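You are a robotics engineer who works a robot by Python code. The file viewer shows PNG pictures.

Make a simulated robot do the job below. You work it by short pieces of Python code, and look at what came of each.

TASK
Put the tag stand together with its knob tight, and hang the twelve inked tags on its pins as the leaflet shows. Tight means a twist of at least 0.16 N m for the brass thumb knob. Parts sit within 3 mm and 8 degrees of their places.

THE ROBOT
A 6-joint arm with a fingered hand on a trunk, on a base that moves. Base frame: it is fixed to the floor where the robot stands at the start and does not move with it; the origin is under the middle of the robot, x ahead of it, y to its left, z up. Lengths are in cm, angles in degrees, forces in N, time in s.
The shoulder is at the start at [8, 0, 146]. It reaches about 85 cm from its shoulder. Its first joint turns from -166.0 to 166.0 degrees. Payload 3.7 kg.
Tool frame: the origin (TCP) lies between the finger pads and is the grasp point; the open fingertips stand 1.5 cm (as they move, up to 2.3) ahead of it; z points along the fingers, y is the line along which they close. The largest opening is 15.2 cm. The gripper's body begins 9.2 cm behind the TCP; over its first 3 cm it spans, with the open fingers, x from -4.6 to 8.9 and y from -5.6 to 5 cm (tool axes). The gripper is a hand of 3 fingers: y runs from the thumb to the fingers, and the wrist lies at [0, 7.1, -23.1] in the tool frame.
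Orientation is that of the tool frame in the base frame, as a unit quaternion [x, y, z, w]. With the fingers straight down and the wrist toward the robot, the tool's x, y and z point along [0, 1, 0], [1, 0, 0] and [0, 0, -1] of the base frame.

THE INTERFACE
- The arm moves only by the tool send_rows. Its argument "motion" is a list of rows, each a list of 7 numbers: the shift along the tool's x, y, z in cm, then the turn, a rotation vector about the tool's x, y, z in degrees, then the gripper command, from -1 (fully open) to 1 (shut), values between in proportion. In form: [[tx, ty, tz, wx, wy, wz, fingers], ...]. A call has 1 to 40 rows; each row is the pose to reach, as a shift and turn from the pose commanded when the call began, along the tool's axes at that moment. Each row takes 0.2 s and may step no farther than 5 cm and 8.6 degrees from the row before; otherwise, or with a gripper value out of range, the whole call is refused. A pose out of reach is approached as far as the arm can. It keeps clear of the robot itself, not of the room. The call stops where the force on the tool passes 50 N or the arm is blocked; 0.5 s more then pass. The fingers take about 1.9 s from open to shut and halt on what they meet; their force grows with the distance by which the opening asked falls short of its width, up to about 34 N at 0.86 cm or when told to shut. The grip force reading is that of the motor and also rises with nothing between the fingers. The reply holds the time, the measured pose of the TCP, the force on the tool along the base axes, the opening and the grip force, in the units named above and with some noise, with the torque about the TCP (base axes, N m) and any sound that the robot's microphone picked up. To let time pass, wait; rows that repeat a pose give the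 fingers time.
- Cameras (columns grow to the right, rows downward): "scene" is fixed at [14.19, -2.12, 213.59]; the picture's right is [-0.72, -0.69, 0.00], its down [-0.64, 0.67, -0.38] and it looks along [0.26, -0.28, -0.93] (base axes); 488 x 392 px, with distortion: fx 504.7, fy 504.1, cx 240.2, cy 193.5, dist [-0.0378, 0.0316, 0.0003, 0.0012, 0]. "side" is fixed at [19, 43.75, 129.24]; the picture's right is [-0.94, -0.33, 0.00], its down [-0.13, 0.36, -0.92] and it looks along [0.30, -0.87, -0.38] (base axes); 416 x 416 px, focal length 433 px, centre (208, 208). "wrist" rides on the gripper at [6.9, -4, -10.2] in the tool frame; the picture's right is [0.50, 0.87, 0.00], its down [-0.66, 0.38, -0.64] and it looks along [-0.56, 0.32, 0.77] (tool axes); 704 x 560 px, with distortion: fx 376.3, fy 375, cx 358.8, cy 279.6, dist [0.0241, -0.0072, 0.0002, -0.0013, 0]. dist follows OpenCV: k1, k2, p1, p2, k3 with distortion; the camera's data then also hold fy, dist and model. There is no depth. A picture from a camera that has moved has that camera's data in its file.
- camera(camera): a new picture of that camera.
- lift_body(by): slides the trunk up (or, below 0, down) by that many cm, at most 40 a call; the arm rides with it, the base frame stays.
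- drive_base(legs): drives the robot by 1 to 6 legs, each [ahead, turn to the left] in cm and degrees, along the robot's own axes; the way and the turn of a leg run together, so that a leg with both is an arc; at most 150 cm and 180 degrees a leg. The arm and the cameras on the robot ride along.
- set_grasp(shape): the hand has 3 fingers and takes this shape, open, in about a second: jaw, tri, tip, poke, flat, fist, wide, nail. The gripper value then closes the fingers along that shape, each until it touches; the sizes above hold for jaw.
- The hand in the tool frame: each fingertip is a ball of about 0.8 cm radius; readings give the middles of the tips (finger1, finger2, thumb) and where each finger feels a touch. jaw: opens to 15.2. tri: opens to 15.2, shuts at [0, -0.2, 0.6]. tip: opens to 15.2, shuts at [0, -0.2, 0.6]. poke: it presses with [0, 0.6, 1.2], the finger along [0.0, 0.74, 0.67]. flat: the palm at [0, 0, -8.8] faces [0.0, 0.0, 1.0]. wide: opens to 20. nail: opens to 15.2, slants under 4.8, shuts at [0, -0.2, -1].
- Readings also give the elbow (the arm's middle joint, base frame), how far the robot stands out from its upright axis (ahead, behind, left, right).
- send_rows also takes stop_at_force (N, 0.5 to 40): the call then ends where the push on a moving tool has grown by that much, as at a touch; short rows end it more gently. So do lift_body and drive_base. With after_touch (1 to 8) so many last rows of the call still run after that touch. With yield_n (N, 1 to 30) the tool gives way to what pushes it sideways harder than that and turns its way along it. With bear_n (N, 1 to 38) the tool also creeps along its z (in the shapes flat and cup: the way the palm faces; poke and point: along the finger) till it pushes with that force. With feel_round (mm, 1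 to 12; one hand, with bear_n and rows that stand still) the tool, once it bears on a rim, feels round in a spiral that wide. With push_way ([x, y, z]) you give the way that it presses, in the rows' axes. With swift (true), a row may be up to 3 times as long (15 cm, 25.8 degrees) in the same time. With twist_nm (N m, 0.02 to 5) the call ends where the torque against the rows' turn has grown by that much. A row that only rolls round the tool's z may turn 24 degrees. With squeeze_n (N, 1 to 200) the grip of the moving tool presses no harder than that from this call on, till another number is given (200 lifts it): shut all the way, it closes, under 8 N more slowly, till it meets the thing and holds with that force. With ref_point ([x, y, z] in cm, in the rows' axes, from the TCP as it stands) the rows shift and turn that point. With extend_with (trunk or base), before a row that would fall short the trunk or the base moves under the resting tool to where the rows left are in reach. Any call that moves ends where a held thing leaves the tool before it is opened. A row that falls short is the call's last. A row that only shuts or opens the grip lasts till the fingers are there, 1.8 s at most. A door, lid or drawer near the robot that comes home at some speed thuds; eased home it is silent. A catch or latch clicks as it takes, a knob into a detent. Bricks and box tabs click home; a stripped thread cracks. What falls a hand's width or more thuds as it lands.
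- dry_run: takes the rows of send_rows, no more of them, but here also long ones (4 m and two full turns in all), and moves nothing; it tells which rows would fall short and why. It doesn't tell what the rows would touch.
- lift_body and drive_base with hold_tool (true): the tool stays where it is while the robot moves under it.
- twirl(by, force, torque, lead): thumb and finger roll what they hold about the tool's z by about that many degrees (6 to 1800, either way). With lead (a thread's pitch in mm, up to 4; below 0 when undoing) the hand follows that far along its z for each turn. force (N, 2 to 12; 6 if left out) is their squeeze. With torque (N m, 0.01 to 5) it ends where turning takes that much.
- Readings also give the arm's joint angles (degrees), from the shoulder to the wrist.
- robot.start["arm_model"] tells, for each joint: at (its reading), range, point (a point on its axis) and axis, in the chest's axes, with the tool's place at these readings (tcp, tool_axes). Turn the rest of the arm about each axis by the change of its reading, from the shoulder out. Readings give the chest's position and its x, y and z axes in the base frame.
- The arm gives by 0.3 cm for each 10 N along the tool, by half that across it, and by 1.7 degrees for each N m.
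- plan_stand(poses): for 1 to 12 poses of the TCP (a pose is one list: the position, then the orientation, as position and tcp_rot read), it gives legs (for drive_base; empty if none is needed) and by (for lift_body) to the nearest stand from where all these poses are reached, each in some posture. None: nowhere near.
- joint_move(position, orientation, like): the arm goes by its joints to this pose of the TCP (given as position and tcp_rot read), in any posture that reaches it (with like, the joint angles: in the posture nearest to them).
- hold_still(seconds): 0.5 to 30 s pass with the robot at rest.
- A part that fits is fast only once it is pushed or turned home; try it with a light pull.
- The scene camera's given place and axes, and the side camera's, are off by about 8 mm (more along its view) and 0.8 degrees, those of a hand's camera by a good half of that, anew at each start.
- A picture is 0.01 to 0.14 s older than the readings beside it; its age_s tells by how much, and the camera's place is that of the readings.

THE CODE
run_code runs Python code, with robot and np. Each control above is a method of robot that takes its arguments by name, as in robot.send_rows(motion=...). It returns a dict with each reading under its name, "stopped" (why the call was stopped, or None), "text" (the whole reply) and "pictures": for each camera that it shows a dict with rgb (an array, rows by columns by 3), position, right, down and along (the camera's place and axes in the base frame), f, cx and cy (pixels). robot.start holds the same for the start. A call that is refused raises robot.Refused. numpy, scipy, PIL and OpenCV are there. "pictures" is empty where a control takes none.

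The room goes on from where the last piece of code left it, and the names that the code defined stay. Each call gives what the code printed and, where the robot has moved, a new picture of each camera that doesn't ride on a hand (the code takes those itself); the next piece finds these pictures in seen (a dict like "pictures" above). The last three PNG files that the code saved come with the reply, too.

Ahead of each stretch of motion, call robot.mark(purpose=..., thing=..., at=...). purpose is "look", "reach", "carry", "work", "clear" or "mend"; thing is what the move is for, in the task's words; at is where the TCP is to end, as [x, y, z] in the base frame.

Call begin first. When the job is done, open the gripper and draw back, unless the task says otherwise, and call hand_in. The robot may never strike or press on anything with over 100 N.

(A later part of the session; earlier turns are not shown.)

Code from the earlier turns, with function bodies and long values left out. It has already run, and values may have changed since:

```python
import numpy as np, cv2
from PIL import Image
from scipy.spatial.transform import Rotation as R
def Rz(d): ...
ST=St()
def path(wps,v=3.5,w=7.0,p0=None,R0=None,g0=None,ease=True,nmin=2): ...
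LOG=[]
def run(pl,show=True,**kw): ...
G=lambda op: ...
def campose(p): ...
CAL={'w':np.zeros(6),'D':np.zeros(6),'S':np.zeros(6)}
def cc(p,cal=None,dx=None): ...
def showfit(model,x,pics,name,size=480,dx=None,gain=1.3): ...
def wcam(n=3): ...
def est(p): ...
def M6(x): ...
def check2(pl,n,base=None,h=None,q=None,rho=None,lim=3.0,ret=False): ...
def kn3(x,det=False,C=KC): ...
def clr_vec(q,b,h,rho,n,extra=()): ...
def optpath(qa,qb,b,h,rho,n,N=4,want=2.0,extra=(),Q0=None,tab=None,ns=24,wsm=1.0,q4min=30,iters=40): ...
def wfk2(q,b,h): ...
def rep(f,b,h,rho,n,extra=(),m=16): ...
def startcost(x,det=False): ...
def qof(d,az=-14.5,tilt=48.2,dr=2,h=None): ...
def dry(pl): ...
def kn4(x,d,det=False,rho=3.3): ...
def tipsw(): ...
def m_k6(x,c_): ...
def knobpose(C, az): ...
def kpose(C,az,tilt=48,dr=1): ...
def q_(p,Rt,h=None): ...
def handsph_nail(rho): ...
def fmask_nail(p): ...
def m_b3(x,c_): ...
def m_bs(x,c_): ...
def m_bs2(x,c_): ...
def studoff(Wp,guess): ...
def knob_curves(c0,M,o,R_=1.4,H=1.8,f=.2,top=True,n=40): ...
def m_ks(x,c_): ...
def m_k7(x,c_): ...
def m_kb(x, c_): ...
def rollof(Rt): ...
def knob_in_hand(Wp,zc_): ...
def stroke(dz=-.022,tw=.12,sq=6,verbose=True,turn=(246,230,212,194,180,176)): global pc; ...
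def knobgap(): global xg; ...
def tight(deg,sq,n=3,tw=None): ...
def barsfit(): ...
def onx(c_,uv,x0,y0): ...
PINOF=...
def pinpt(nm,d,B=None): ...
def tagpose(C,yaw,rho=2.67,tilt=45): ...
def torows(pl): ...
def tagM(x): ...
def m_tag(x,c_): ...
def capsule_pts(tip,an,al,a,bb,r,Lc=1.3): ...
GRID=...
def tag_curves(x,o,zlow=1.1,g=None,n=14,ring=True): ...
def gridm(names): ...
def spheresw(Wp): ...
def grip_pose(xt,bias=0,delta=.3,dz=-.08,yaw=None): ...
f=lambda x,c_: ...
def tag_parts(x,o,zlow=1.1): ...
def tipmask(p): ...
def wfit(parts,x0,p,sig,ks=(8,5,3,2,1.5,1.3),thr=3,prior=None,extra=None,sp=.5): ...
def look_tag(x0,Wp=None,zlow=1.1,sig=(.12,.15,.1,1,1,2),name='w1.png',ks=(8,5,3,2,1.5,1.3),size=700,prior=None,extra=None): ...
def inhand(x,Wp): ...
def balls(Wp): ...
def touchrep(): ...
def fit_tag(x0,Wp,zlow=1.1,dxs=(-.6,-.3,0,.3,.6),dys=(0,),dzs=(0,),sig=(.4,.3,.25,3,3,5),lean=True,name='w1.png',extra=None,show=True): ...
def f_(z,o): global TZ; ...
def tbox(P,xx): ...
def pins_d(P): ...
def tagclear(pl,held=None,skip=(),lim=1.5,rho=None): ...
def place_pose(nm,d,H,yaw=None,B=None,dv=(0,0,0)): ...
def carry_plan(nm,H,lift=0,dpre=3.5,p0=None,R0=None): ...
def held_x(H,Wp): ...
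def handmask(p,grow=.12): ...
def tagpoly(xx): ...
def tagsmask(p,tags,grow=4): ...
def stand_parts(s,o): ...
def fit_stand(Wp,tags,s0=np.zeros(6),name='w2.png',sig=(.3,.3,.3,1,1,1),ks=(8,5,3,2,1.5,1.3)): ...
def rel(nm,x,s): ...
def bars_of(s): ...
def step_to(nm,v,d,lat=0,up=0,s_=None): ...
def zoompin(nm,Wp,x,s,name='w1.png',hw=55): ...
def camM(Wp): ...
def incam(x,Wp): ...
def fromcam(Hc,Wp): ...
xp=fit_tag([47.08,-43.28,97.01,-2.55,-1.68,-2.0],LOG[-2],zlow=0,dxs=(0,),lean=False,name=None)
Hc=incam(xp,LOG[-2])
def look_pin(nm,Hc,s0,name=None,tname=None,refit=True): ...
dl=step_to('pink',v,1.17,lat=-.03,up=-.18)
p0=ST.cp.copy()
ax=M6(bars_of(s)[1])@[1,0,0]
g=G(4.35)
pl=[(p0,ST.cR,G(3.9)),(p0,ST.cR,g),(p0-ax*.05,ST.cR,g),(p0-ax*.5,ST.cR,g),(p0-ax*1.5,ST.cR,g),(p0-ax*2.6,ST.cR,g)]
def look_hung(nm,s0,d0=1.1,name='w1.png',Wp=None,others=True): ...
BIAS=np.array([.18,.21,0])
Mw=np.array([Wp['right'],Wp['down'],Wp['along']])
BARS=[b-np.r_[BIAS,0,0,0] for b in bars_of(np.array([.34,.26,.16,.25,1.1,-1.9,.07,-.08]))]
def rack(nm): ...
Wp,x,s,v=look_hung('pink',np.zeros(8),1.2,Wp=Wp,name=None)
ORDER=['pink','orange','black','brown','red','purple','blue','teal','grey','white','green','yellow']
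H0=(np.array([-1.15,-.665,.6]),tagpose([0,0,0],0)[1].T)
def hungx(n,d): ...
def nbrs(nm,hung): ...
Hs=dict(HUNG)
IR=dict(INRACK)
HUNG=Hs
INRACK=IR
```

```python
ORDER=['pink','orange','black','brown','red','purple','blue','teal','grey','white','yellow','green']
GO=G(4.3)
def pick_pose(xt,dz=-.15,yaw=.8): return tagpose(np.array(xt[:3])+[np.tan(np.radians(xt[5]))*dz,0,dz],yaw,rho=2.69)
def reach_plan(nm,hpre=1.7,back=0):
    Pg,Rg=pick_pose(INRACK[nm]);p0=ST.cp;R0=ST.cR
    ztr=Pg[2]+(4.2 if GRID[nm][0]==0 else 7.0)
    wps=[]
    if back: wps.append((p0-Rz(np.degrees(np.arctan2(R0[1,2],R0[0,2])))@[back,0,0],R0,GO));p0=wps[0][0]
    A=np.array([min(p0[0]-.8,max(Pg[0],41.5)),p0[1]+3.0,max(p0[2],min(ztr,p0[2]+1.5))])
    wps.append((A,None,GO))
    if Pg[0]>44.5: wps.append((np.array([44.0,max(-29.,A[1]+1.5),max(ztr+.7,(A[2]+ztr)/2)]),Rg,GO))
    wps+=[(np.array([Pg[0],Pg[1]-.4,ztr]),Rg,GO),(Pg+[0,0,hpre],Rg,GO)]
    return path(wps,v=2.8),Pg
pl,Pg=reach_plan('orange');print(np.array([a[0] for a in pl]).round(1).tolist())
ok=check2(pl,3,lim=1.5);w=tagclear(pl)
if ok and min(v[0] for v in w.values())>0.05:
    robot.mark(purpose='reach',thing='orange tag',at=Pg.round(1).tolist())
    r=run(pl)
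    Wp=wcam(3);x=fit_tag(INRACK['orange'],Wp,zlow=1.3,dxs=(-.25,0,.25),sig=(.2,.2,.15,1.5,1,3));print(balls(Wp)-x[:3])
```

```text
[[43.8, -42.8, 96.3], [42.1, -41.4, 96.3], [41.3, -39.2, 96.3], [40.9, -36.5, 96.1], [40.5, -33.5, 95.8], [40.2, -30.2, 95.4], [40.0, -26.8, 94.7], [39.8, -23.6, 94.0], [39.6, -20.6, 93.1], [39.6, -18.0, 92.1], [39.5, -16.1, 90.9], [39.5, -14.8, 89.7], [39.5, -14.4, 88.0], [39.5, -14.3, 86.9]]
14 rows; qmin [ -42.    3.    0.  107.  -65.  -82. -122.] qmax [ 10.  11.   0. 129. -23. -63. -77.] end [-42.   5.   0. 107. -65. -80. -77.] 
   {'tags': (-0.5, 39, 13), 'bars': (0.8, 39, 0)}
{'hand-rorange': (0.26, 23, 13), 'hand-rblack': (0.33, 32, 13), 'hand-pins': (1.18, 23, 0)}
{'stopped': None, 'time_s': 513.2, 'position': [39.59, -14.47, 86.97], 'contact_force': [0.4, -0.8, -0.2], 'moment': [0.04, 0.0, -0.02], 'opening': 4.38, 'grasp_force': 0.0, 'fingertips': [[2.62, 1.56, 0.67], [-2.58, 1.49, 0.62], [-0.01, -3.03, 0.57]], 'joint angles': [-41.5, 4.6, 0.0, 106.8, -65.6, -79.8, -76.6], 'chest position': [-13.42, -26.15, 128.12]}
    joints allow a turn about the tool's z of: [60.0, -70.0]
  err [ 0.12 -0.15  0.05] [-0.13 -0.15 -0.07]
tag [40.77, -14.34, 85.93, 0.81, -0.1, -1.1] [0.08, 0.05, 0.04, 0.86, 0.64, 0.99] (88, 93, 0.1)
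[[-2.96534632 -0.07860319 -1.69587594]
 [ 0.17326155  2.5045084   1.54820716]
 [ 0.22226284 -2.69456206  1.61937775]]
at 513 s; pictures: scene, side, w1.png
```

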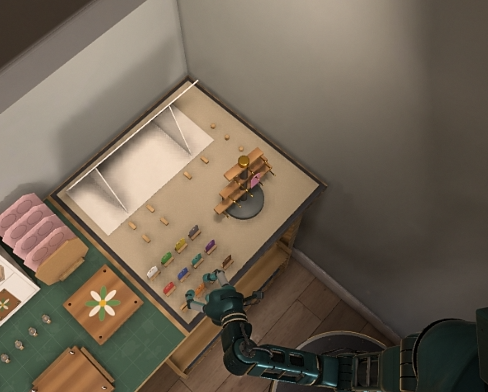

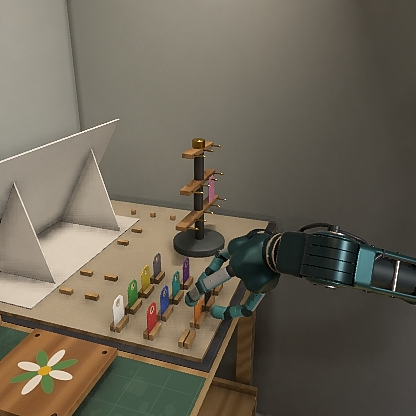

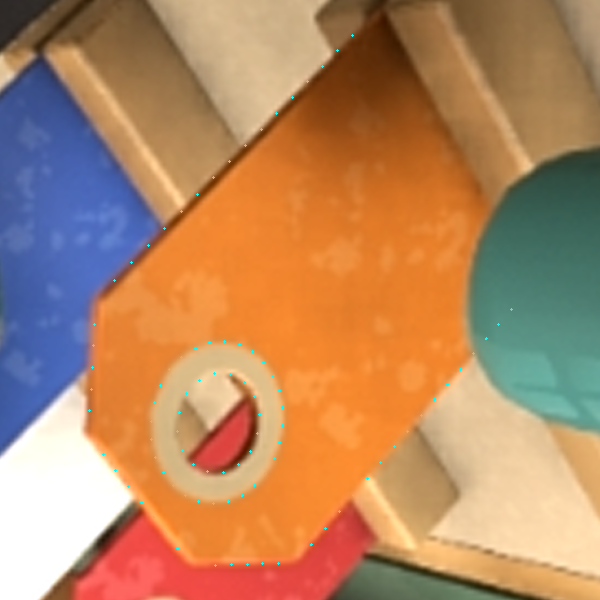

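```python
def balls(Wp):
    c_,Rc=campose(Wp);return c_+Wp['tips']@Rc.T
def absx(x,Wp):   # tag pose with the reading noise of the picture's pose averaged down
    return np.r_[x[:3]+(est(Wp)[0]-campose(Wp)[0]),x[3:]]
def tipoff(x,Wp):
    b=balls(Wp)[1:]-x[:3];rho=np.hypot(*Wp['tips'][1:,:2].T).mean();m=tagM(x).T@b.mean(0)-np.array([.354,0,.354])*(rho-2.69)
    print('pinch centre rel. hole when closed',m.round(2),'rho %.2f'%rho,'each',(b@tagM(x)).round(2).tolist());return m
x=fit_tag(INRACK['orange'],Wp,zlow=1.3,dxs=(0,),sig=(.2,.2,.15,.4,.3,.3),name=None);tipoff(x,Wp)
def descend(nm,x,Wp,bias=0):
    Pg,Rg=pick_pose(absx(x,Wp));Pg=Pg+[0,bias,0]-CERR;p0=ST.cp.copy();d=Pg-p0
    pl=[(p0+d*[b,b,a],Rg,GO) for a,b in((.15,.7),(.4,1),(.7,1),(.9,1),(1,1))]
    r=run(pl,show=False);print('  stopped',r['stopped'],'err',(ST.p-ST.cp).round(2),'F',r['contact_force'],r.get('touch'))
    Wp=wcam(3);x=fit_tag(x,Wp,zlow=1.3,dxs=(-.25,0,.25),sig=(.2,.2,.15,1,1,2));return Wp,x,tipoff(x,Wp)
CERR=np.array([0,.02,-.05])
Wp,x,m=descend('orange',x,Wp)
xb=fit_tag(INRACK['black'],Wp,zlow=1.3,dxs=(0,),sig=(.2,.2,.15,1,1,2),name=None);print(xb-INRACK['black'])
```

```text
tag [40.83, -14.31, 85.91, 0.79, -0.14, -0.1] [0.07, 0.04, 0.03, 0.37, 0.27, 0.28] (88, 93, 0.14)
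pinch centre rel. hole when closed [-0.08 -0.1   1.39] rho 3.00 each [[0.05, 2.5, 1.47], [0.02, -2.7, 1.53]]
  stopped None err [ 0.03 -0.07 -0.  ] F [0.0, -1.1, -0.6] None
tag [40.88, -14.41, 85.9, 1.09, -0.05, 0.12] [0.08, 0.05, 0.03, 0.76, 0.66, 1.0] (88, 93, 0.09)
pinch centre rel. hole when closed [ 0.06 -0.13 -0.05] rho 3.00 each [[0.19, 2.47, 0.03], [0.14, -2.73, 0.09]]
tag [40.83, -19.76, 85.91, 0.94, 1.84, -1.58] [0.05, 0.01, 0.02, 0.87, 0.19, 1.13] (84, 93, 0.09)
[-0.08766011 -0.2618348   0.01352031  0.13769027  1.84009945 -1.57852444]
at 515 s; pictures: scene, side, w1.png
```

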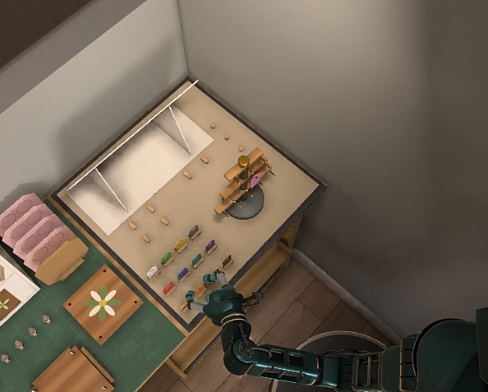

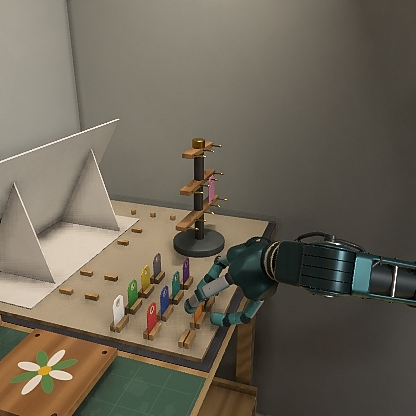

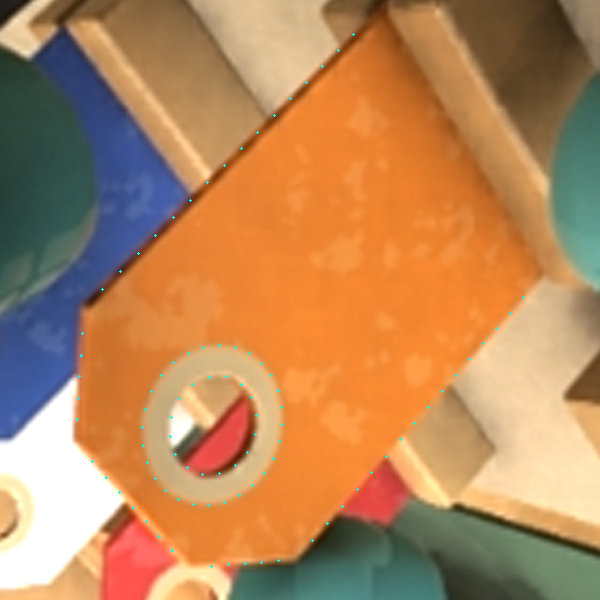

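```python
def touchoff():
    t=ST.r.get('touch');tp=np.array(ST.r['fingertips'])
    if not t or t[1] is None or t[2] is None: return None
    Y=Rz(-np.degrees(np.arctan2(ST.R[1,2],ST.R[0,2])))
    return np.array([Y@ST.R@(np.array(t[i])-tp[i]) for i in(1,2)])
def pinch(x):
    r=run([(ST.cp,ST.cR,G(o)) for o in (3.98,3.82,3.66,3.5,3.35,3.2)],show=False,squeeze_n=2);touchrep()
    Wp=wcam(3);x=fit_tag(x,Wp,zlow=1.3,dxs=(-.25,0,.25),sig=(.2,.2,.15,1.5,1,2));m=tipoff(x,Wp)
    t=touchoff();rho=np.hypot(*Wp['tips'][1:,:2].T).mean()
    ok=t is not None and abs(t[:,0].mean())<.22 and rho>2.58;print('  grip ok',ok)
    return Wp,x,ok
Wp,x,ok=pinch(x)
```

```text
touch-tip (world) [(1, [-0.3, -0.65, 0.02]), (2, [-0.27, 0.59, 0.07])] rho [2.36 2.6  2.74] F 1.2
tag [40.69, -14.57, 85.92, 1.73, 0.71, -2.36] [0.09, 0.05, 0.03, 0.96, 0.67, 1.07] (79, 93, 0.11)
pinch centre rel. hole when closed [ 0.3   0.   -0.13] rho 2.67 each [[0.33, 2.31, -0.23], [0.27, -2.3, -0.03]]
  grip ok False
at 516 s; pictures: scene, side, w1.png
```

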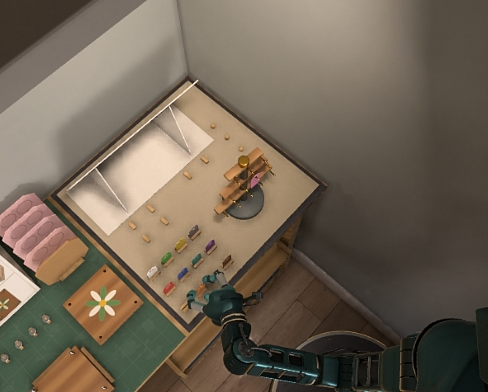

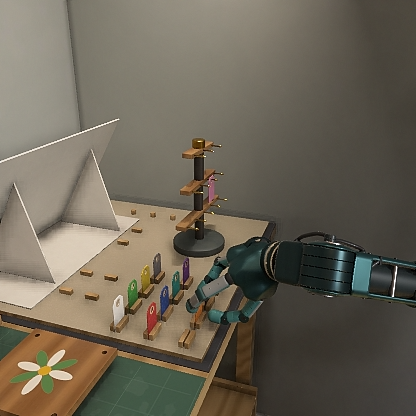

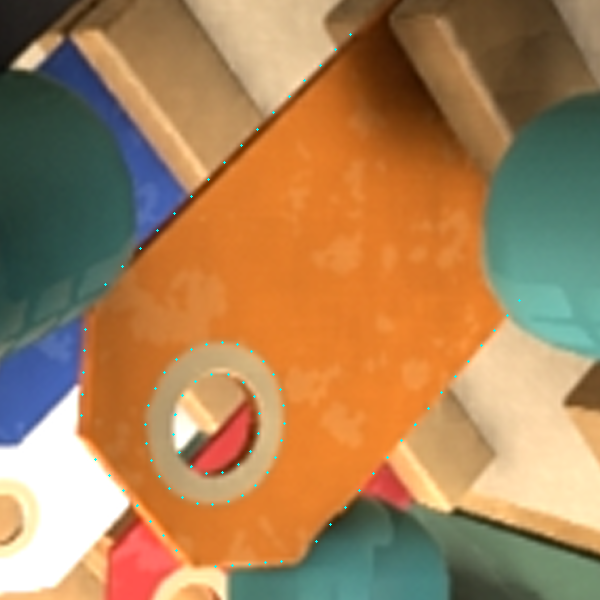

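```python
robot.mark(purpose='mend',thing='orange tag',at=(ST.p+[-.25,0,0]).round(1).tolist())
def recentre(x,dx):
    p1=ST.cp+Rz(.8)@[dx,0,0]
    r=run([(ST.cp,ST.cR,G(4.15)),(ST.cp*.4+p1*.6,ST.cR,G(4.15)),(p1,ST.cR,G(4.15))],show=False)
    Wp=wcam(3);x=fit_tag(x,Wp,zlow=1.3,dxs=(-.25,0,.25),sig=(.2,.2,.15,1.5,1,2),name=None);return Wp,x,tipoff(x,Wp)
Wp,x,m=recentre(x,-.22)
if -.1<m[0]<.17: Wp,x,ok=pinch(x)
```

```text
tag [40.6, -14.41, 86.04, 1.75, 0.37, -3.42] [0.09, 0.05, 0.03, 0.96, 0.65, 1.03] (86, 93, 0.11)
pinch centre rel. hole when closed [ 0.06 -0.03 -0.11] rho 2.83 each [[0.12, 2.42, -0.09], [0.11, -2.48, -0.04]]
touch-tip (world) [(1, [-0.06, -0.66, -0.03]), (2, [-0.05, 0.57, -0.14])] rho [2.18 2.62 2.69] F 2.2
tag [40.58, -14.41, 86.03, 1.55, 0.26, -3.66] [0.09, 0.05, 0.03, 0.97, 0.66, 1.06] (78, 93, 0.1)
pinch centre rel. hole when closed [ 0.12  0.05 -0.06] rho 2.65 each [[0.13, 2.32, -0.11], [0.08, -2.22, -0.03]]
  grip ok True
at 518 s; pictures: scene, side, w1.png
```

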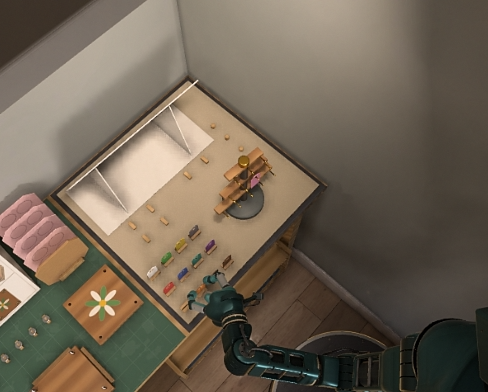

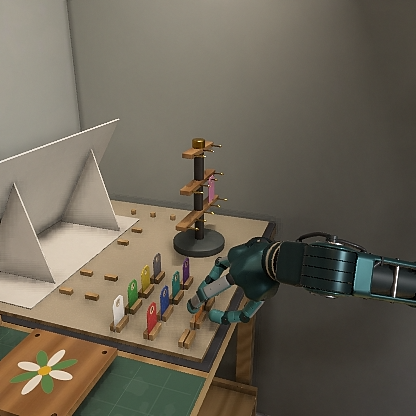

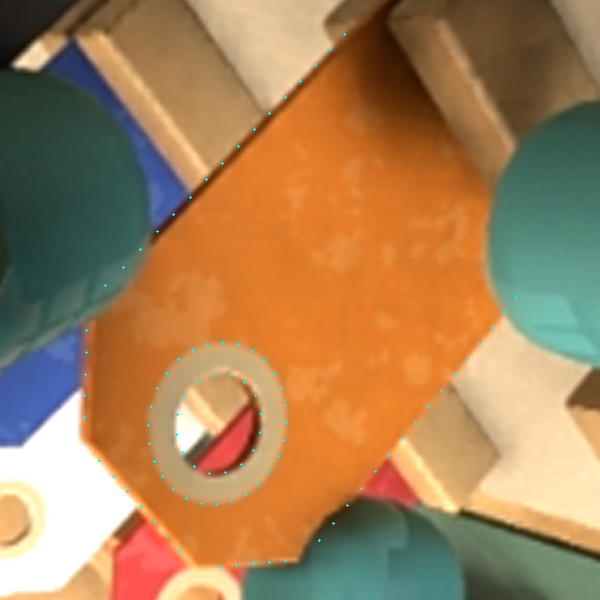

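```python
def hand_of(x,Wp):
    c_,Rc=campose(Wp);return Rc.T@(x[:3]-c_),Rc.T@tagM(x)
def carry_plan(nm,H,dpre=3.25):
    p0=ST.cp.copy();R0=ST.cR;up=[(p0+[0,0,z],R0,ST.g) for z in(.25,.75,1.5)];p1=up[-1][0]
    P1,R1=place_pose(nm,dpre,H);P1=P1-CERR;P2=P1-M6(BARS[PINOF[nm][0]])@[2.3,0,0]
    zc=92.6-(R0@H[0])[2]
    B_=np.array([p0[0]-.3,p0[1]-.2,zc]);C=P2+[-1.5,2.8,0];wps=[(B_,R0)]
    if P2[2]<zc+1:
        C[2]=P2[2]+.8;ym=-27.5
        if p0[1]>ym+2 and C[1]<ym-2: wps.append((np.array([min(p0[0],(p0[0]+C[0])/2),ym,zc+.3]),None))
    wps+=[(C,R1),(P2,R1),(P1,R1)]
    pl=path(wps,v=2.6,p0=p1,R0=R0)
    if np.linalg.norm(pl[0][0]-p1)<.7: pl=pl[1:]
    return up+pl
def carry(nm,x,Wp):
    H=hand_of(x,Wp);Hc=incam(x,Wp);INRACK.pop(nm,None)
    pl=carry_plan(nm,H);ok=check2(pl,3,rho=2.8,lim=1);w=tagclear(pl[2:],H,lim=1)
    ok=ok and min(v[0] for v in w.values())>.15 and min(v[0] for k,v in check2.w.items() if k not in('tags','bars','table2','table'))>.8
    if not ok: print('plan not ok',np.array([a[0] for a in pl]).round(1).tolist());return None
    robot.mark(purpose='carry',thing=nm+' tag',at=place_pose(nm,1.1,H)[0].round(1).tolist())
    r=run(pl,show=False);print('  stopped',r['stopped'],'err',(ST.p-ST.cp).round(2));touchrep()
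    Wp=wcam(3);x0=fromcam(Hc,Wp);x=fit_tag(x0,Wp,zlow=0,dxs=(-.15,0,.15),lean=False,sig=(.15,.15,.15,2,2,4),name=None);print('  moved in hand',(x-x0).round(2))
    s=fit_stand(Wp,[x]+list(HUNG.values()),np.zeros(8),sig=(.15,.2,.2,.5,.5,.5,.05,.05),name='w2.png');v=rel(nm,x,s);zoompin(nm,Wp,x,s)
    return Wp,x,s,v
out=carry('orange',x,Wp)
if out: Wp,x,s,v=out
```

```text
17 rows; qmin [ -42.   -1.    0.  105.  -66.  -84. -104.] qmax [ -1.   7.   0. 126. -39. -55. -74.] end [  -1.    7.    0.  110.  -39.  -55. -103.] 
   {'tags': (-1.2, 48, 0), 'bars': (-0.7, 39, 16)}
{'hand-rblack': (0.41, 32, 0), 'hand-pins': (0.84, 22, 14), 'tag-pins': (0.55, 17, 14)}
  stopped None err [ 0.08 -0.11  0.11]
touch-tip (world) [(1, [-0.1, -0.66, -0.06]), (2, [-0.09, 0.67, -0.02])] rho [2.18 2.62 2.69] F 1.9
tag [46.71, -36.83, 89.71, -2.09, 0.13, -3.52] [0.08, 0.04, 0.03, 0.72, 0.58, 0.61] (81, 103, 0.1)
  moved in hand [-0.02  0.01 -0.04 -0.77 -0.19  0.18]
stand [-0.03, 0.06, -0.06, 0.41, 0.0, 0.1, -0.01, 0.01] [0.04, 0.01, 0.04, 0.24, 0.5, 0.41, 0.04, 0.04] (88, 573, 0.28)
orange d 3.16  lateral -0.08  up 0.01  yaw -0.2
at 522 s; pictures: scene, side, w2.png, w1.png
```

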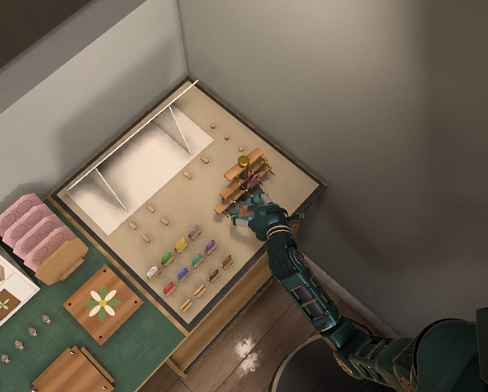

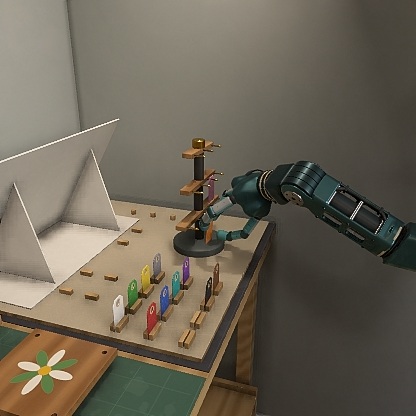

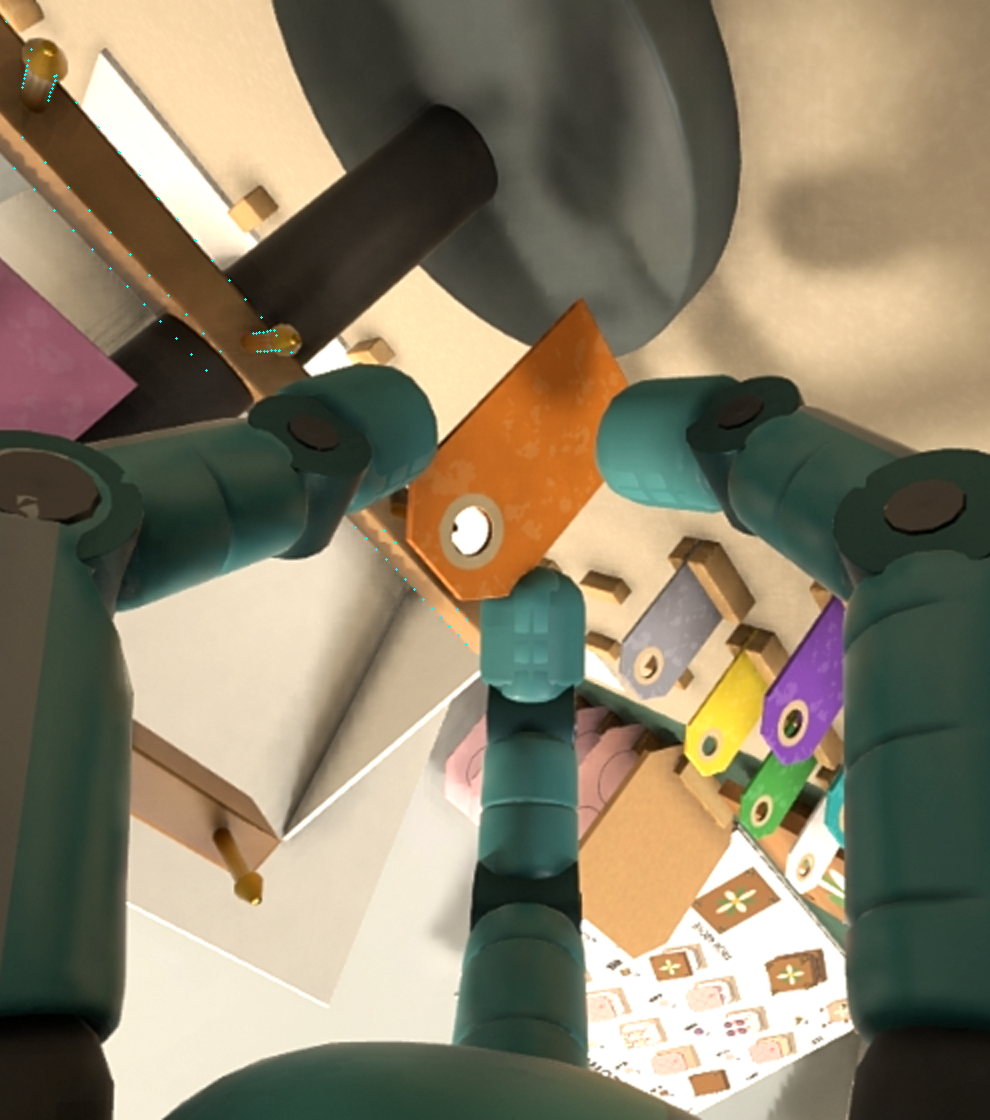

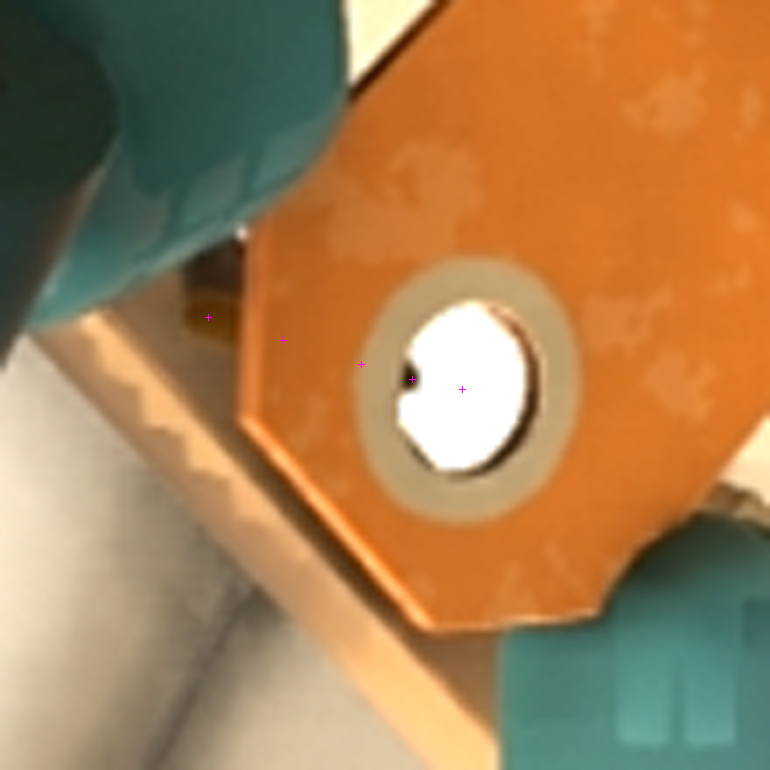

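```python
def insert(nm,Wp,x,s,v,dend,psi=0,upend=-.19):
    Hc=incam(x,Wp);B=bars_of(s)[PINOF[nm][0]];M=M6(B);H=hand_of(x,Wp)
    err=est(Wp)[0]-ST.cp;hole0=ST.cp+ST.cR@H[0];R0=ST.cR.copy();base=hole0-M@v+.7*(err-CERR)   # commanded-frame point of the pin root
    d0=-v[0];ds=[(d0+2.35)/2,2.35,1.9] if d0>2.9 else [2.35,1.9]
    rows=[(d,0,0) for d in ds]
    rows+=[((1.9+dend)/2,upend*.4,0),(dend,upend,0)] if not psi and dend<1.5 else [(dend,0,0)]
    if psi: rows+=[(dend,upend*.3,psi*.33),(dend,upend*.7,psi*.67),(dend,upend,psi)]
    elif dend>=1.5: rows+=[(dend,upend,0)]
    pl=[]
    for d,u,a in rows:
        Rt=Rz(a)@R0;pl.append((base+M@[-d,0,u]-Rt@H[0],Rt,ST.g))
    r=run(pl,show=False);print('  stopped',r['stopped'],'err',(ST.p-ST.cp).round(2),'F',r['contact_force']);touchrep()
    Wp,x,s,v=look_pin(nm,Hc,s);zoompin(nm,Wp,x,s);return Wp,x,s,v
Wp,x,s,v=insert('orange',Wp,x,s,v,1.12)
```

```text
stopped None err [ 0.06 -0.05 -0.07] F [0.0, 0.4, -0.2]
touch-tip (world) [(1, [-0.09, -0.68, -0.09]), (2, [-0.01, 0.52, -0.11])] rho [2.18 2.62 2.69] F 1.5
  tag moved in hand [-0.01, -0.0, 0.0, -0.25, 0.09, -0.16] (77, 103, 0.12)
stand [-0.08, 0.06, -0.02, 0.18, -0.13, 0.1, -0.03, 0.01] [0.03, 0.01, 0.01, 0.25, 0.33, 0.5, 0.01, 0.05] (98, 573, 0.24)
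orange d 1.15  lateral 0.00  up -0.28  yaw -0.3
at 524 s; pictures: scene, side, w1.png
```

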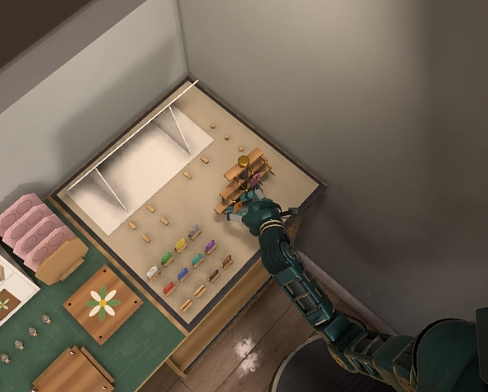

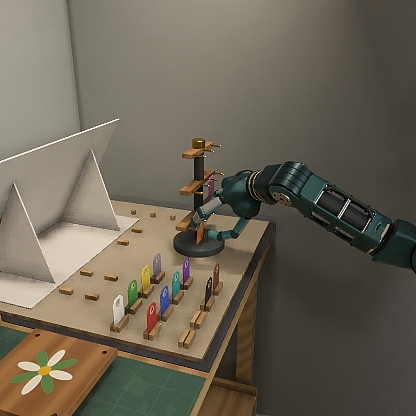

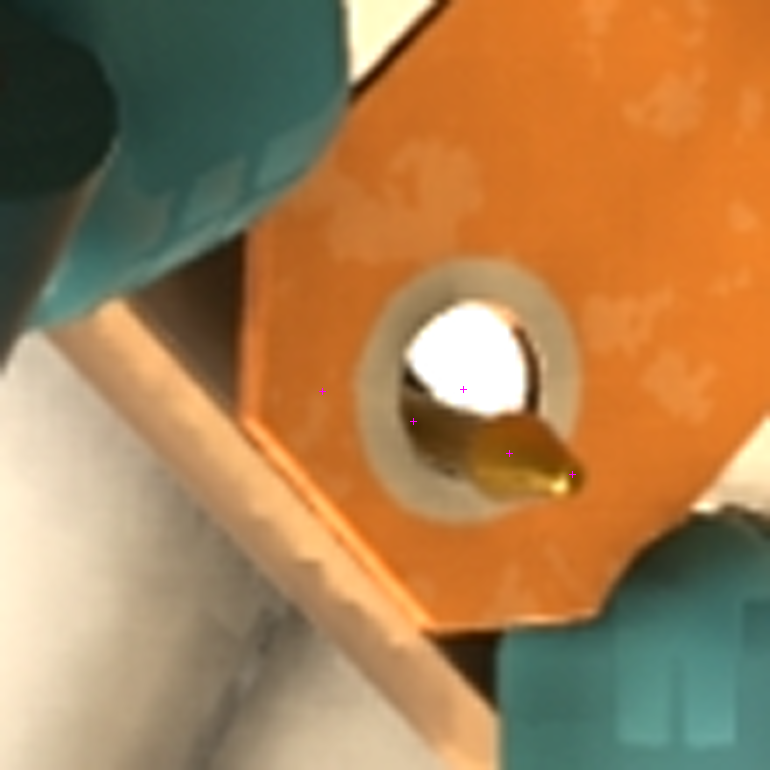

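```python
def release(nm,s,back=2.8,d0=1.15):
    p0=ST.cp.copy();ax=M6(bars_of(s)[PINOF[nm][0]])@[1,0,0];g=G(4.3)
    robot.mark(purpose='clear',thing=nm+' tag',at=(p0-ax*back).round(1).tolist())
    pl=[(p0,ST.cR,G(3.85)),(p0-ax*.02,ST.cR,g),(p0-ax*.1,ST.cR,g)]+[(p0-ax*a*back,ST.cR,g) for a in(.22,.6,1)]
    r=run(pl,show=False);print('  stopped',r['stopped'],r.get('touch'))
    Wp,x,s,v=look_hung(nm,s,d0,name='w0.png');HUNG[nm]=absx(x,Wp);return Wp,x,s,v
Wp,x,s,v=release('orange',s)
def reach_plan(nm,hpre=1.7):
    Pg,Rg=pick_pose(INRACK[nm]);Pg=Pg+[-.1,0,0];p0=ST.cp;R0=ST.cR
    ztr=Pg[2]+(4.2 if GRID[nm][0]==0 else 7.0)
    wps=[]
    A=np.array([min(p0[0]-.9,max(Pg[0]+1.5,41.5)),p0[1]+2.6,max(p0[2],min(ztr,p0[2]+1.8))])
    wps.append((A,None,GO))
    if Pg[0]>44.5 and A[1]<-31: wps.append((np.array([43.8,-29.,max(ztr+.5,(A[2]+ztr)/2)]),Rg,GO))
    wps+=[(np.array([Pg[0],Pg[1]-.4,ztr]),Rg,GO),(Pg+[0,0,hpre],Rg,GO)]
    return path(wps,v=2.8),Pg
def reach(nm,fresh=False):
    pl,Pg=reach_plan(nm);ok=check2(pl,3,lim=1.);w=tagclear(pl,lim=1.)
    ok=ok and min(v[0] for v in w.values())>.1 and min(v[0] for k,v in check2.w.items() if k not in('tags','bars','table2','table'))>.8
    if not ok: print('plan not ok',np.array([a[0] for a in pl]).round(1).tolist());return None
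    robot.mark(purpose='reach',thing=nm+' tag',at=Pg.round(1).tolist())
    r=run(pl,show=False);print('  stopped',r['stopped'],'err',(ST.p-ST.cp).round(2))
    Wp=wcam(3);x=fit_tag(INRACK[nm],Wp,zlow=1.3,dxs=(-.25,0,.25),sig=(.2,.25,.15,1,.7,2));tipoff(x,Wp);return Wp,x
if abs(v[0]+1.1)<.3:
    out=reach('black')
    if out: Wp,x=out
```

```text
stopped None None
stand [-0.02, 0.02, -0.03, 0.55, -0.13, 0.1, -0.03, 0.01] [0.05, 0.01, 0.05, 0.24, 0.5, 0.5, 0.05, 0.05] (86, 573, 0.11)
tag [48.71, -36.82, 89.43, -4.55, -0.74, -1.04] [0.08, 0.03, 0.02, 0.77, 0.38, 0.58] (84, 103, 0.11)
orange d 1.16  lateral 0.04  up -0.27  yaw -2.8
10 rows; qmin [ -33.   -1.    0.  112.  -61.  -75. -103.] qmax [ -2.   4.   0. 119. -40. -56. -81.] end [-33.   0.   0. 112. -61. -73. -81.] 
   {'tags': (-0.4, 39, 9), 'bars': (0.7, 39, 0)}
{'hand-rblack': (0.26, 32, 9), 'hand-rbrown': (0.34, 32, 9)}
  stopped None err [ 0.22 -0.1   0.05]
tag [40.79, -19.54, 85.85, 0.73, -0.28, -3.35] [0.08, 0.05, 0.03, 0.69, 0.54, 0.88] (87, 93, 0.1)
pinch centre rel. hole when closed [0.35 0.07 1.43] rho 2.91 each [[0.38, 2.6, 1.48], [0.47, -2.46, 1.53]]
at 528 s; pictures: scene, side, w0.png, w1.png
```

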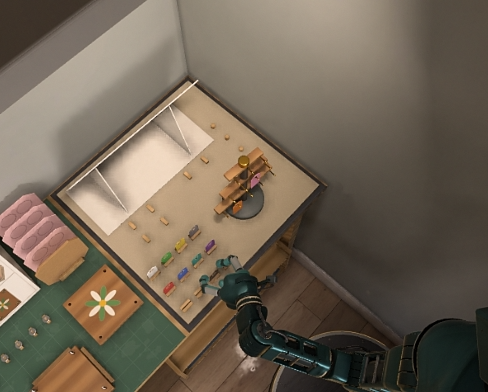

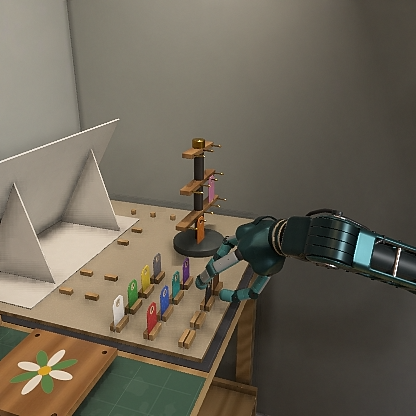

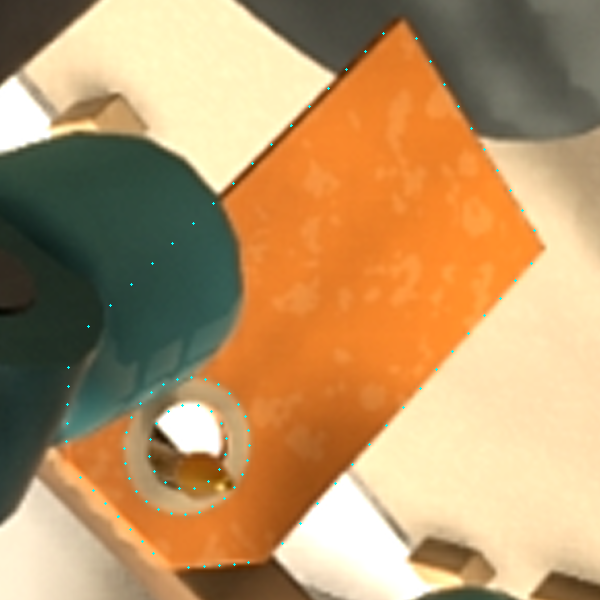

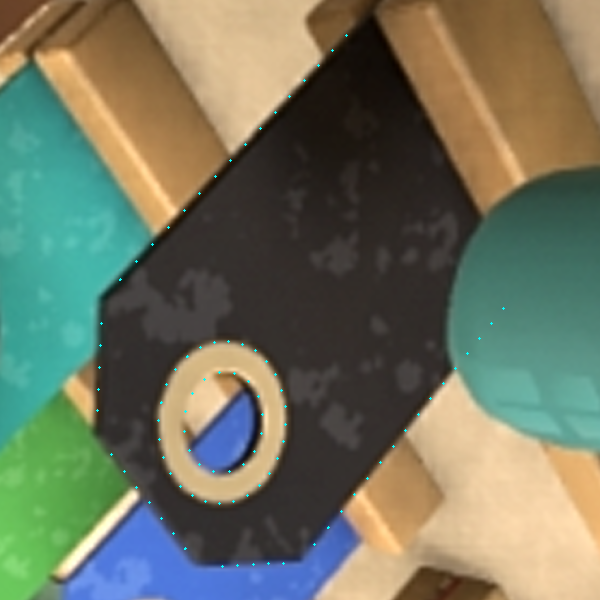

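```python
def aim_of(x): return .03 if x[5]<-2 else (-.08 if x[5]>1.8 else -.1)
def descend(nm,x,Wp,bias=0):
    Pg,Rg=pick_pose(absx(x,Wp));err=est(Wp)[0]-ST.cp;Pg=Pg+[aim_of(x),bias,0]-(.7*CERR+.3*err);p0=ST.cp.copy();d=Pg-p0
    pl=[(p0+d*[b,b,a],Rg,GO) for a,b in((.15,.7),(.4,1),(.7,1),(.9,1),(1,1))]
    r=run(pl,show=False);print('  stopped',r['stopped'],'err',(ST.p-ST.cp).round(2),'F',r['contact_force'],r.get('touch'))
    Wp=wcam(3);x=fit_tag(x,Wp,zlow=1.3,dxs=(-.25,0,.25),sig=(.2,.2,.15,1,1,2));return Wp,x,tipoff(x,Wp)
def centred(m,x):
    lo,hi=(-.1,.2) if x[5]<-2 else ((-.2,.05) if x[5]>1.8 else (-.22,.0))
    return lo<=m[0]<=hi and -.45<m[2]<.1
Wp,x,m=descend('black',x,Wp);ok=False
if centred(m,x): Wp,x,ok=pinch(x)
if ok:
    out=carry('black',x,Wp)
    if out: Wp,x,s,v=out
```

```text
stopped None err [ 0.1   0.02 -0.02] F [0.2, 1.8, -0.2] None
tag [40.69, -19.55, 85.86, 0.98, -0.52, -3.34] [0.08, 0.05, 0.03, 0.75, 0.66, 0.97] (87, 93, 0.06)
pinch centre rel. hole when closed [-0.03 -0.04 -0.16] rho 2.91 each [[0.02, 2.48, -0.1], [0.08, -2.57, -0.06]]
touch-tip (world) [(1, [-0.03, -0.71, 0.07]), (2, [0.09, 0.79, 0.15])] rho [2.64 2.6  2.71] F 2.2
tag [40.69, -19.66, 85.89, 1.11, -0.83, -3.21] [0.09, 0.05, 0.03, 0.93, 0.65, 0.98] (82, 93, 0.09)
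pinch centre rel. hole when closed [-0.03 -0.   -0.18] rho 2.66 each [[-0.03, 2.32, -0.15], [-0.05, -2.33, -0.23]]
  grip ok True
17 rows; qmin [ -33.   -0.    0.  110.  -62.  -87. -121.] qmax [ -3.  21.   0. 135. -36. -72. -78.] end [  -3.   21.    0.  125.  -36.  -81. -120.] 
   {'tags': (-1.2, 48, 0), 'bars': (-0.7, 48, 16)}
{'hand-rbrown': (0.34, 32, 0), 'hand-pins': (0.93, 31, 14), 'tag-pins': (0.55, 17, 14)}
  stopped None err [-0.11  0.13  0.07]
touch-tip (world) [(1, [-0.05, -0.68, 0.01]), (2, [0.12, 0.72, 0.12])] rho [2.64 2.6  2.71] F 1.8
tag [46.86, -36.48, 104.18, -4.17, 0.16, -2.64] [0.08, 0.04, 0.02, 0.68, 0.5, 0.59] (86, 103, 0.09)
  moved in hand [ 0.05  0.02 -0.03  0.56  0.71  0.49]
stand [-0.13, -0.06, 0.07, -0.01, -0.16, 0.1, 0.02, 0.03] [0.01, 0.01, 0.01, 0.14, 0.17, 0.21, 0.02, 0.01] (232, 573, 0.14)
black d 3.21  lateral 0.18  up -0.10  yaw 0.6
at 535 s; pictures: scene, side, w2.png, w1.png
```

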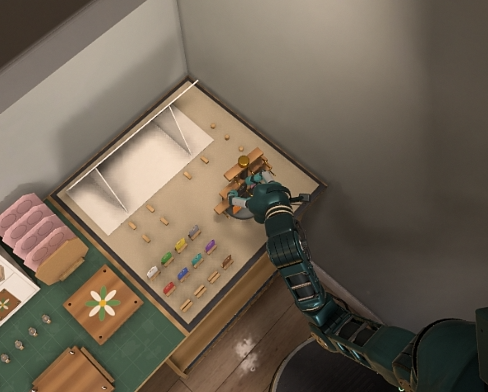

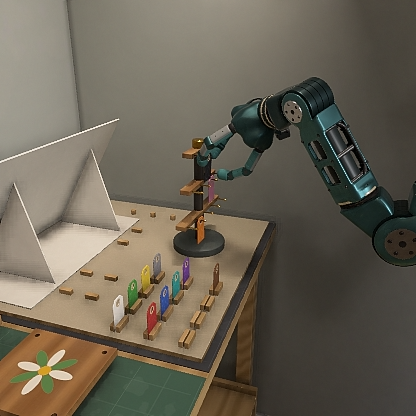

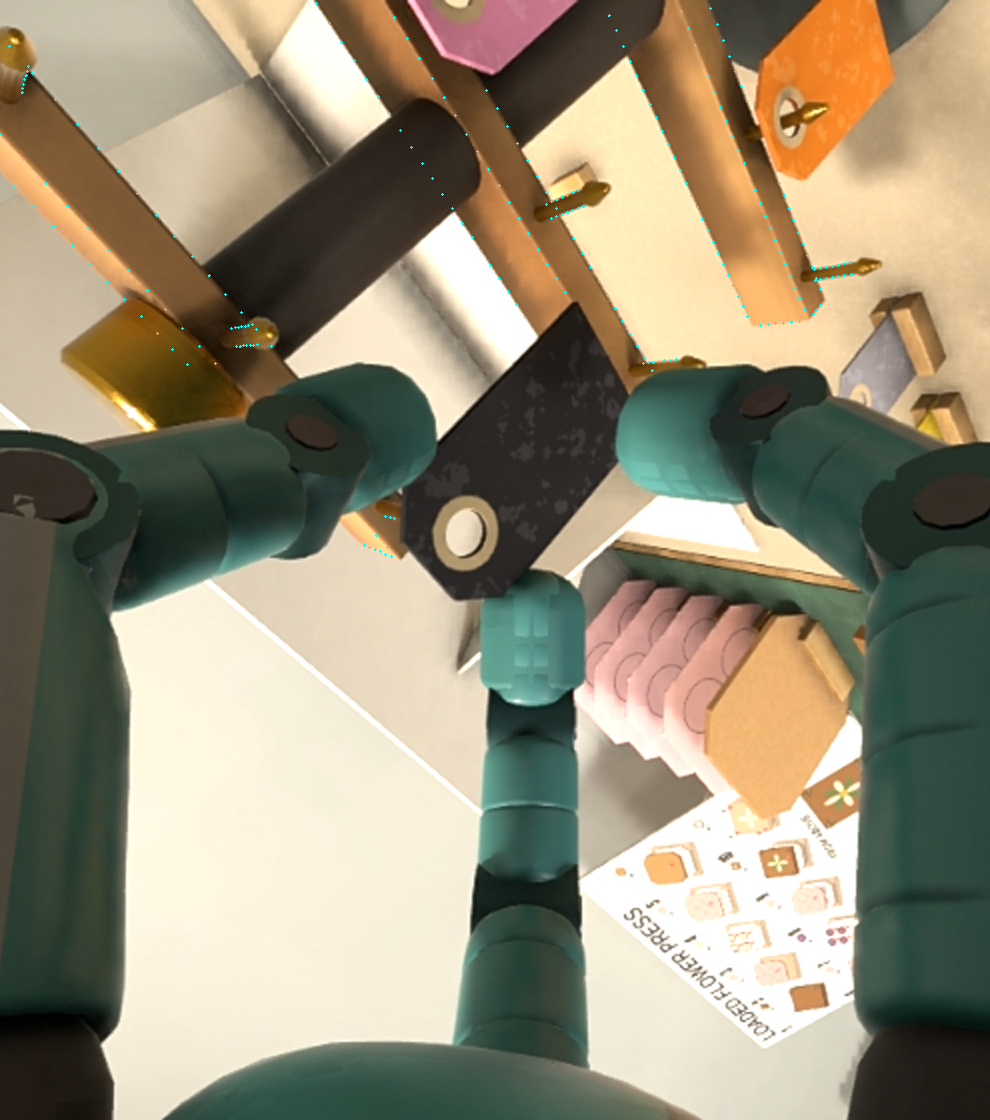

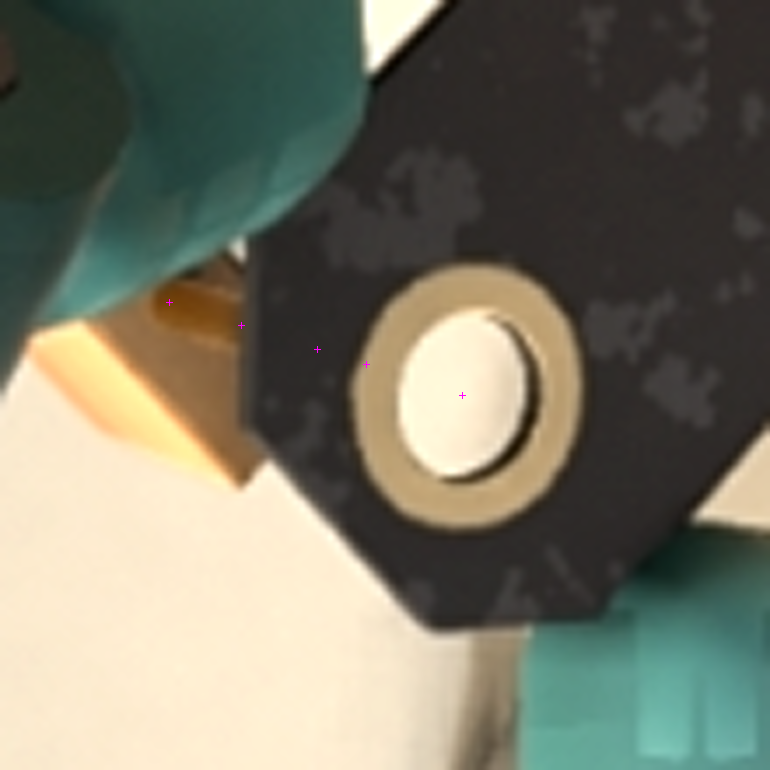

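```python
Wp,x,s,v=insert('black',Wp,x,s,v,1.1)
```

```text
stopped None err [ 0.1   0.14 -0.11] F [-0.1, 0.0, 0.2]
touch-tip (world) [(1, [-0.17, -0.76, 0.01]), (2, [0.29, 0.73, -0.03])] rho [2.49 2.6  2.71] F 2.0
  tag moved in hand [-0.01, 0.01, -0.03, -0.17, 0.38, -0.28] (81, 103, 0.11)
stand [-0.06, 0.08, 0.02, 0.0, -0.42, 0.44, 0.02, 0.02] [0.01, 0.01, 0.01, 0.13, 0.16, 0.19, 0.02, 0.01] (228, 573, 0.2)
black d 0.97  lateral -0.06  up -0.04  yaw 0.1
at 536 s; pictures: scene, side, w1.png
```

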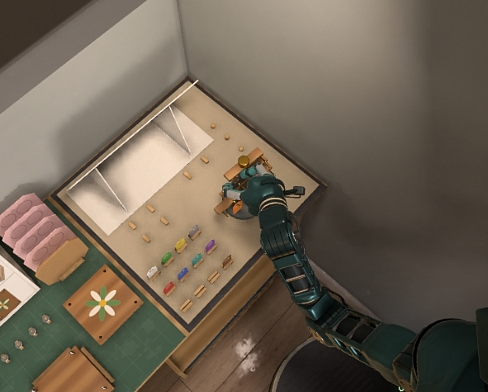

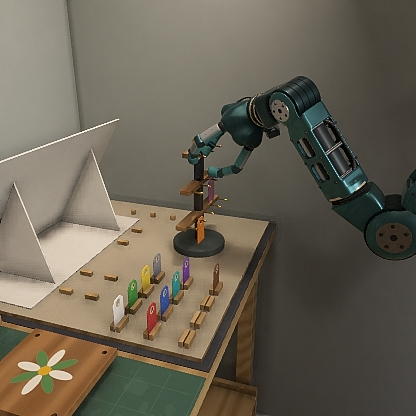

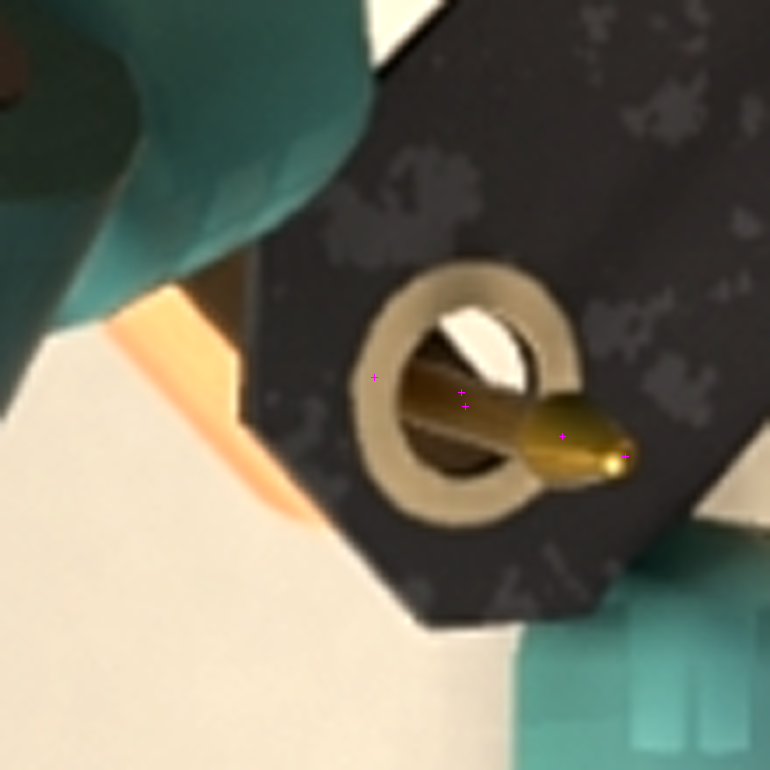

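```python
def release(nm,s,v,back=2.8,out=0):
    ax=M6(bars_of(s)[PINOF[nm][0]])@[1,0,0];g=G(4.3);dn=-(v[2]+.24);p0=ST.cp.copy();pl=[]
    robot.mark(purpose='clear',thing=nm+' tag',at=(p0-ax*back).round(1).tolist())
    if dn<-.1: p0=p0+[0,0,dn]-ax*out;pl=[(p0,ST.cR,ST.g)]
    pl+=[(p0,ST.cR,G(3.85)),(p0-ax*.02,ST.cR,g),(p0-ax*.1,ST.cR,g)]+[(p0-ax*a*back,ST.cR,g) for a in(.22,.6,1)]
    r=run(pl,show=False);print('  stopped',r['stopped'],r.get('touch'))
    Wp,x,s,v=look_hung(nm,s,-v[0],name='w0.png');HUNG[nm]=absx(x,Wp);return Wp,x,s,v
Wp,x,s,v=release('black',s,v,out=.05)
if abs(v[0]+1.05)<.25 and abs(x[3]-BARS[2][3])<6:
    out=reach('brown')
    if out: Wp,x=out
```

```text
stopped None None
stand [0.08, -0.04, -0.07, -0.03, -0.34, 0.4, 0.02, 0.03] [0.01, 0.01, 0.01, 0.14, 0.16, 0.23, 0.02, 0.01] (240, 573, 0.14)
tag [49.19, -36.86, 103.83, -4.83, 2.31, -0.59] [0.08, 0.03, 0.02, 0.83, 0.36, 0.59] (84, 103, 0.13)
black d 1.04  lateral -0.03  up -0.31  yaw -0.3
11 rows; qmin [ -23.   -3.    0.  115.  -56.  -86. -120.] qmax [ -4.  19.   0. 135. -37. -66. -86.] end [-23.  -3.   0. 115. -56. -66. -86.] 
   {'tags': (-0.4, 39, 10)}
{'hand-rbrown': (0.26, 32, 10)}
  stopped None err [-0.02 -0.19  0.03]
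tag [41.1, -24.62, 85.86, 0.96, -0.51, 0.83] [0.08, 0.05, 0.03, 0.73, 0.54, 0.9] (88, 93, 0.07)
pinch centre rel. hole when closed [-0.29 -0.25  1.55] rho 3.04 each [[-0.13, 2.37, 1.66], [-0.19, -2.88, 1.69]]
at 541 s; pictures: scene, side, w0.png, w1.png
```

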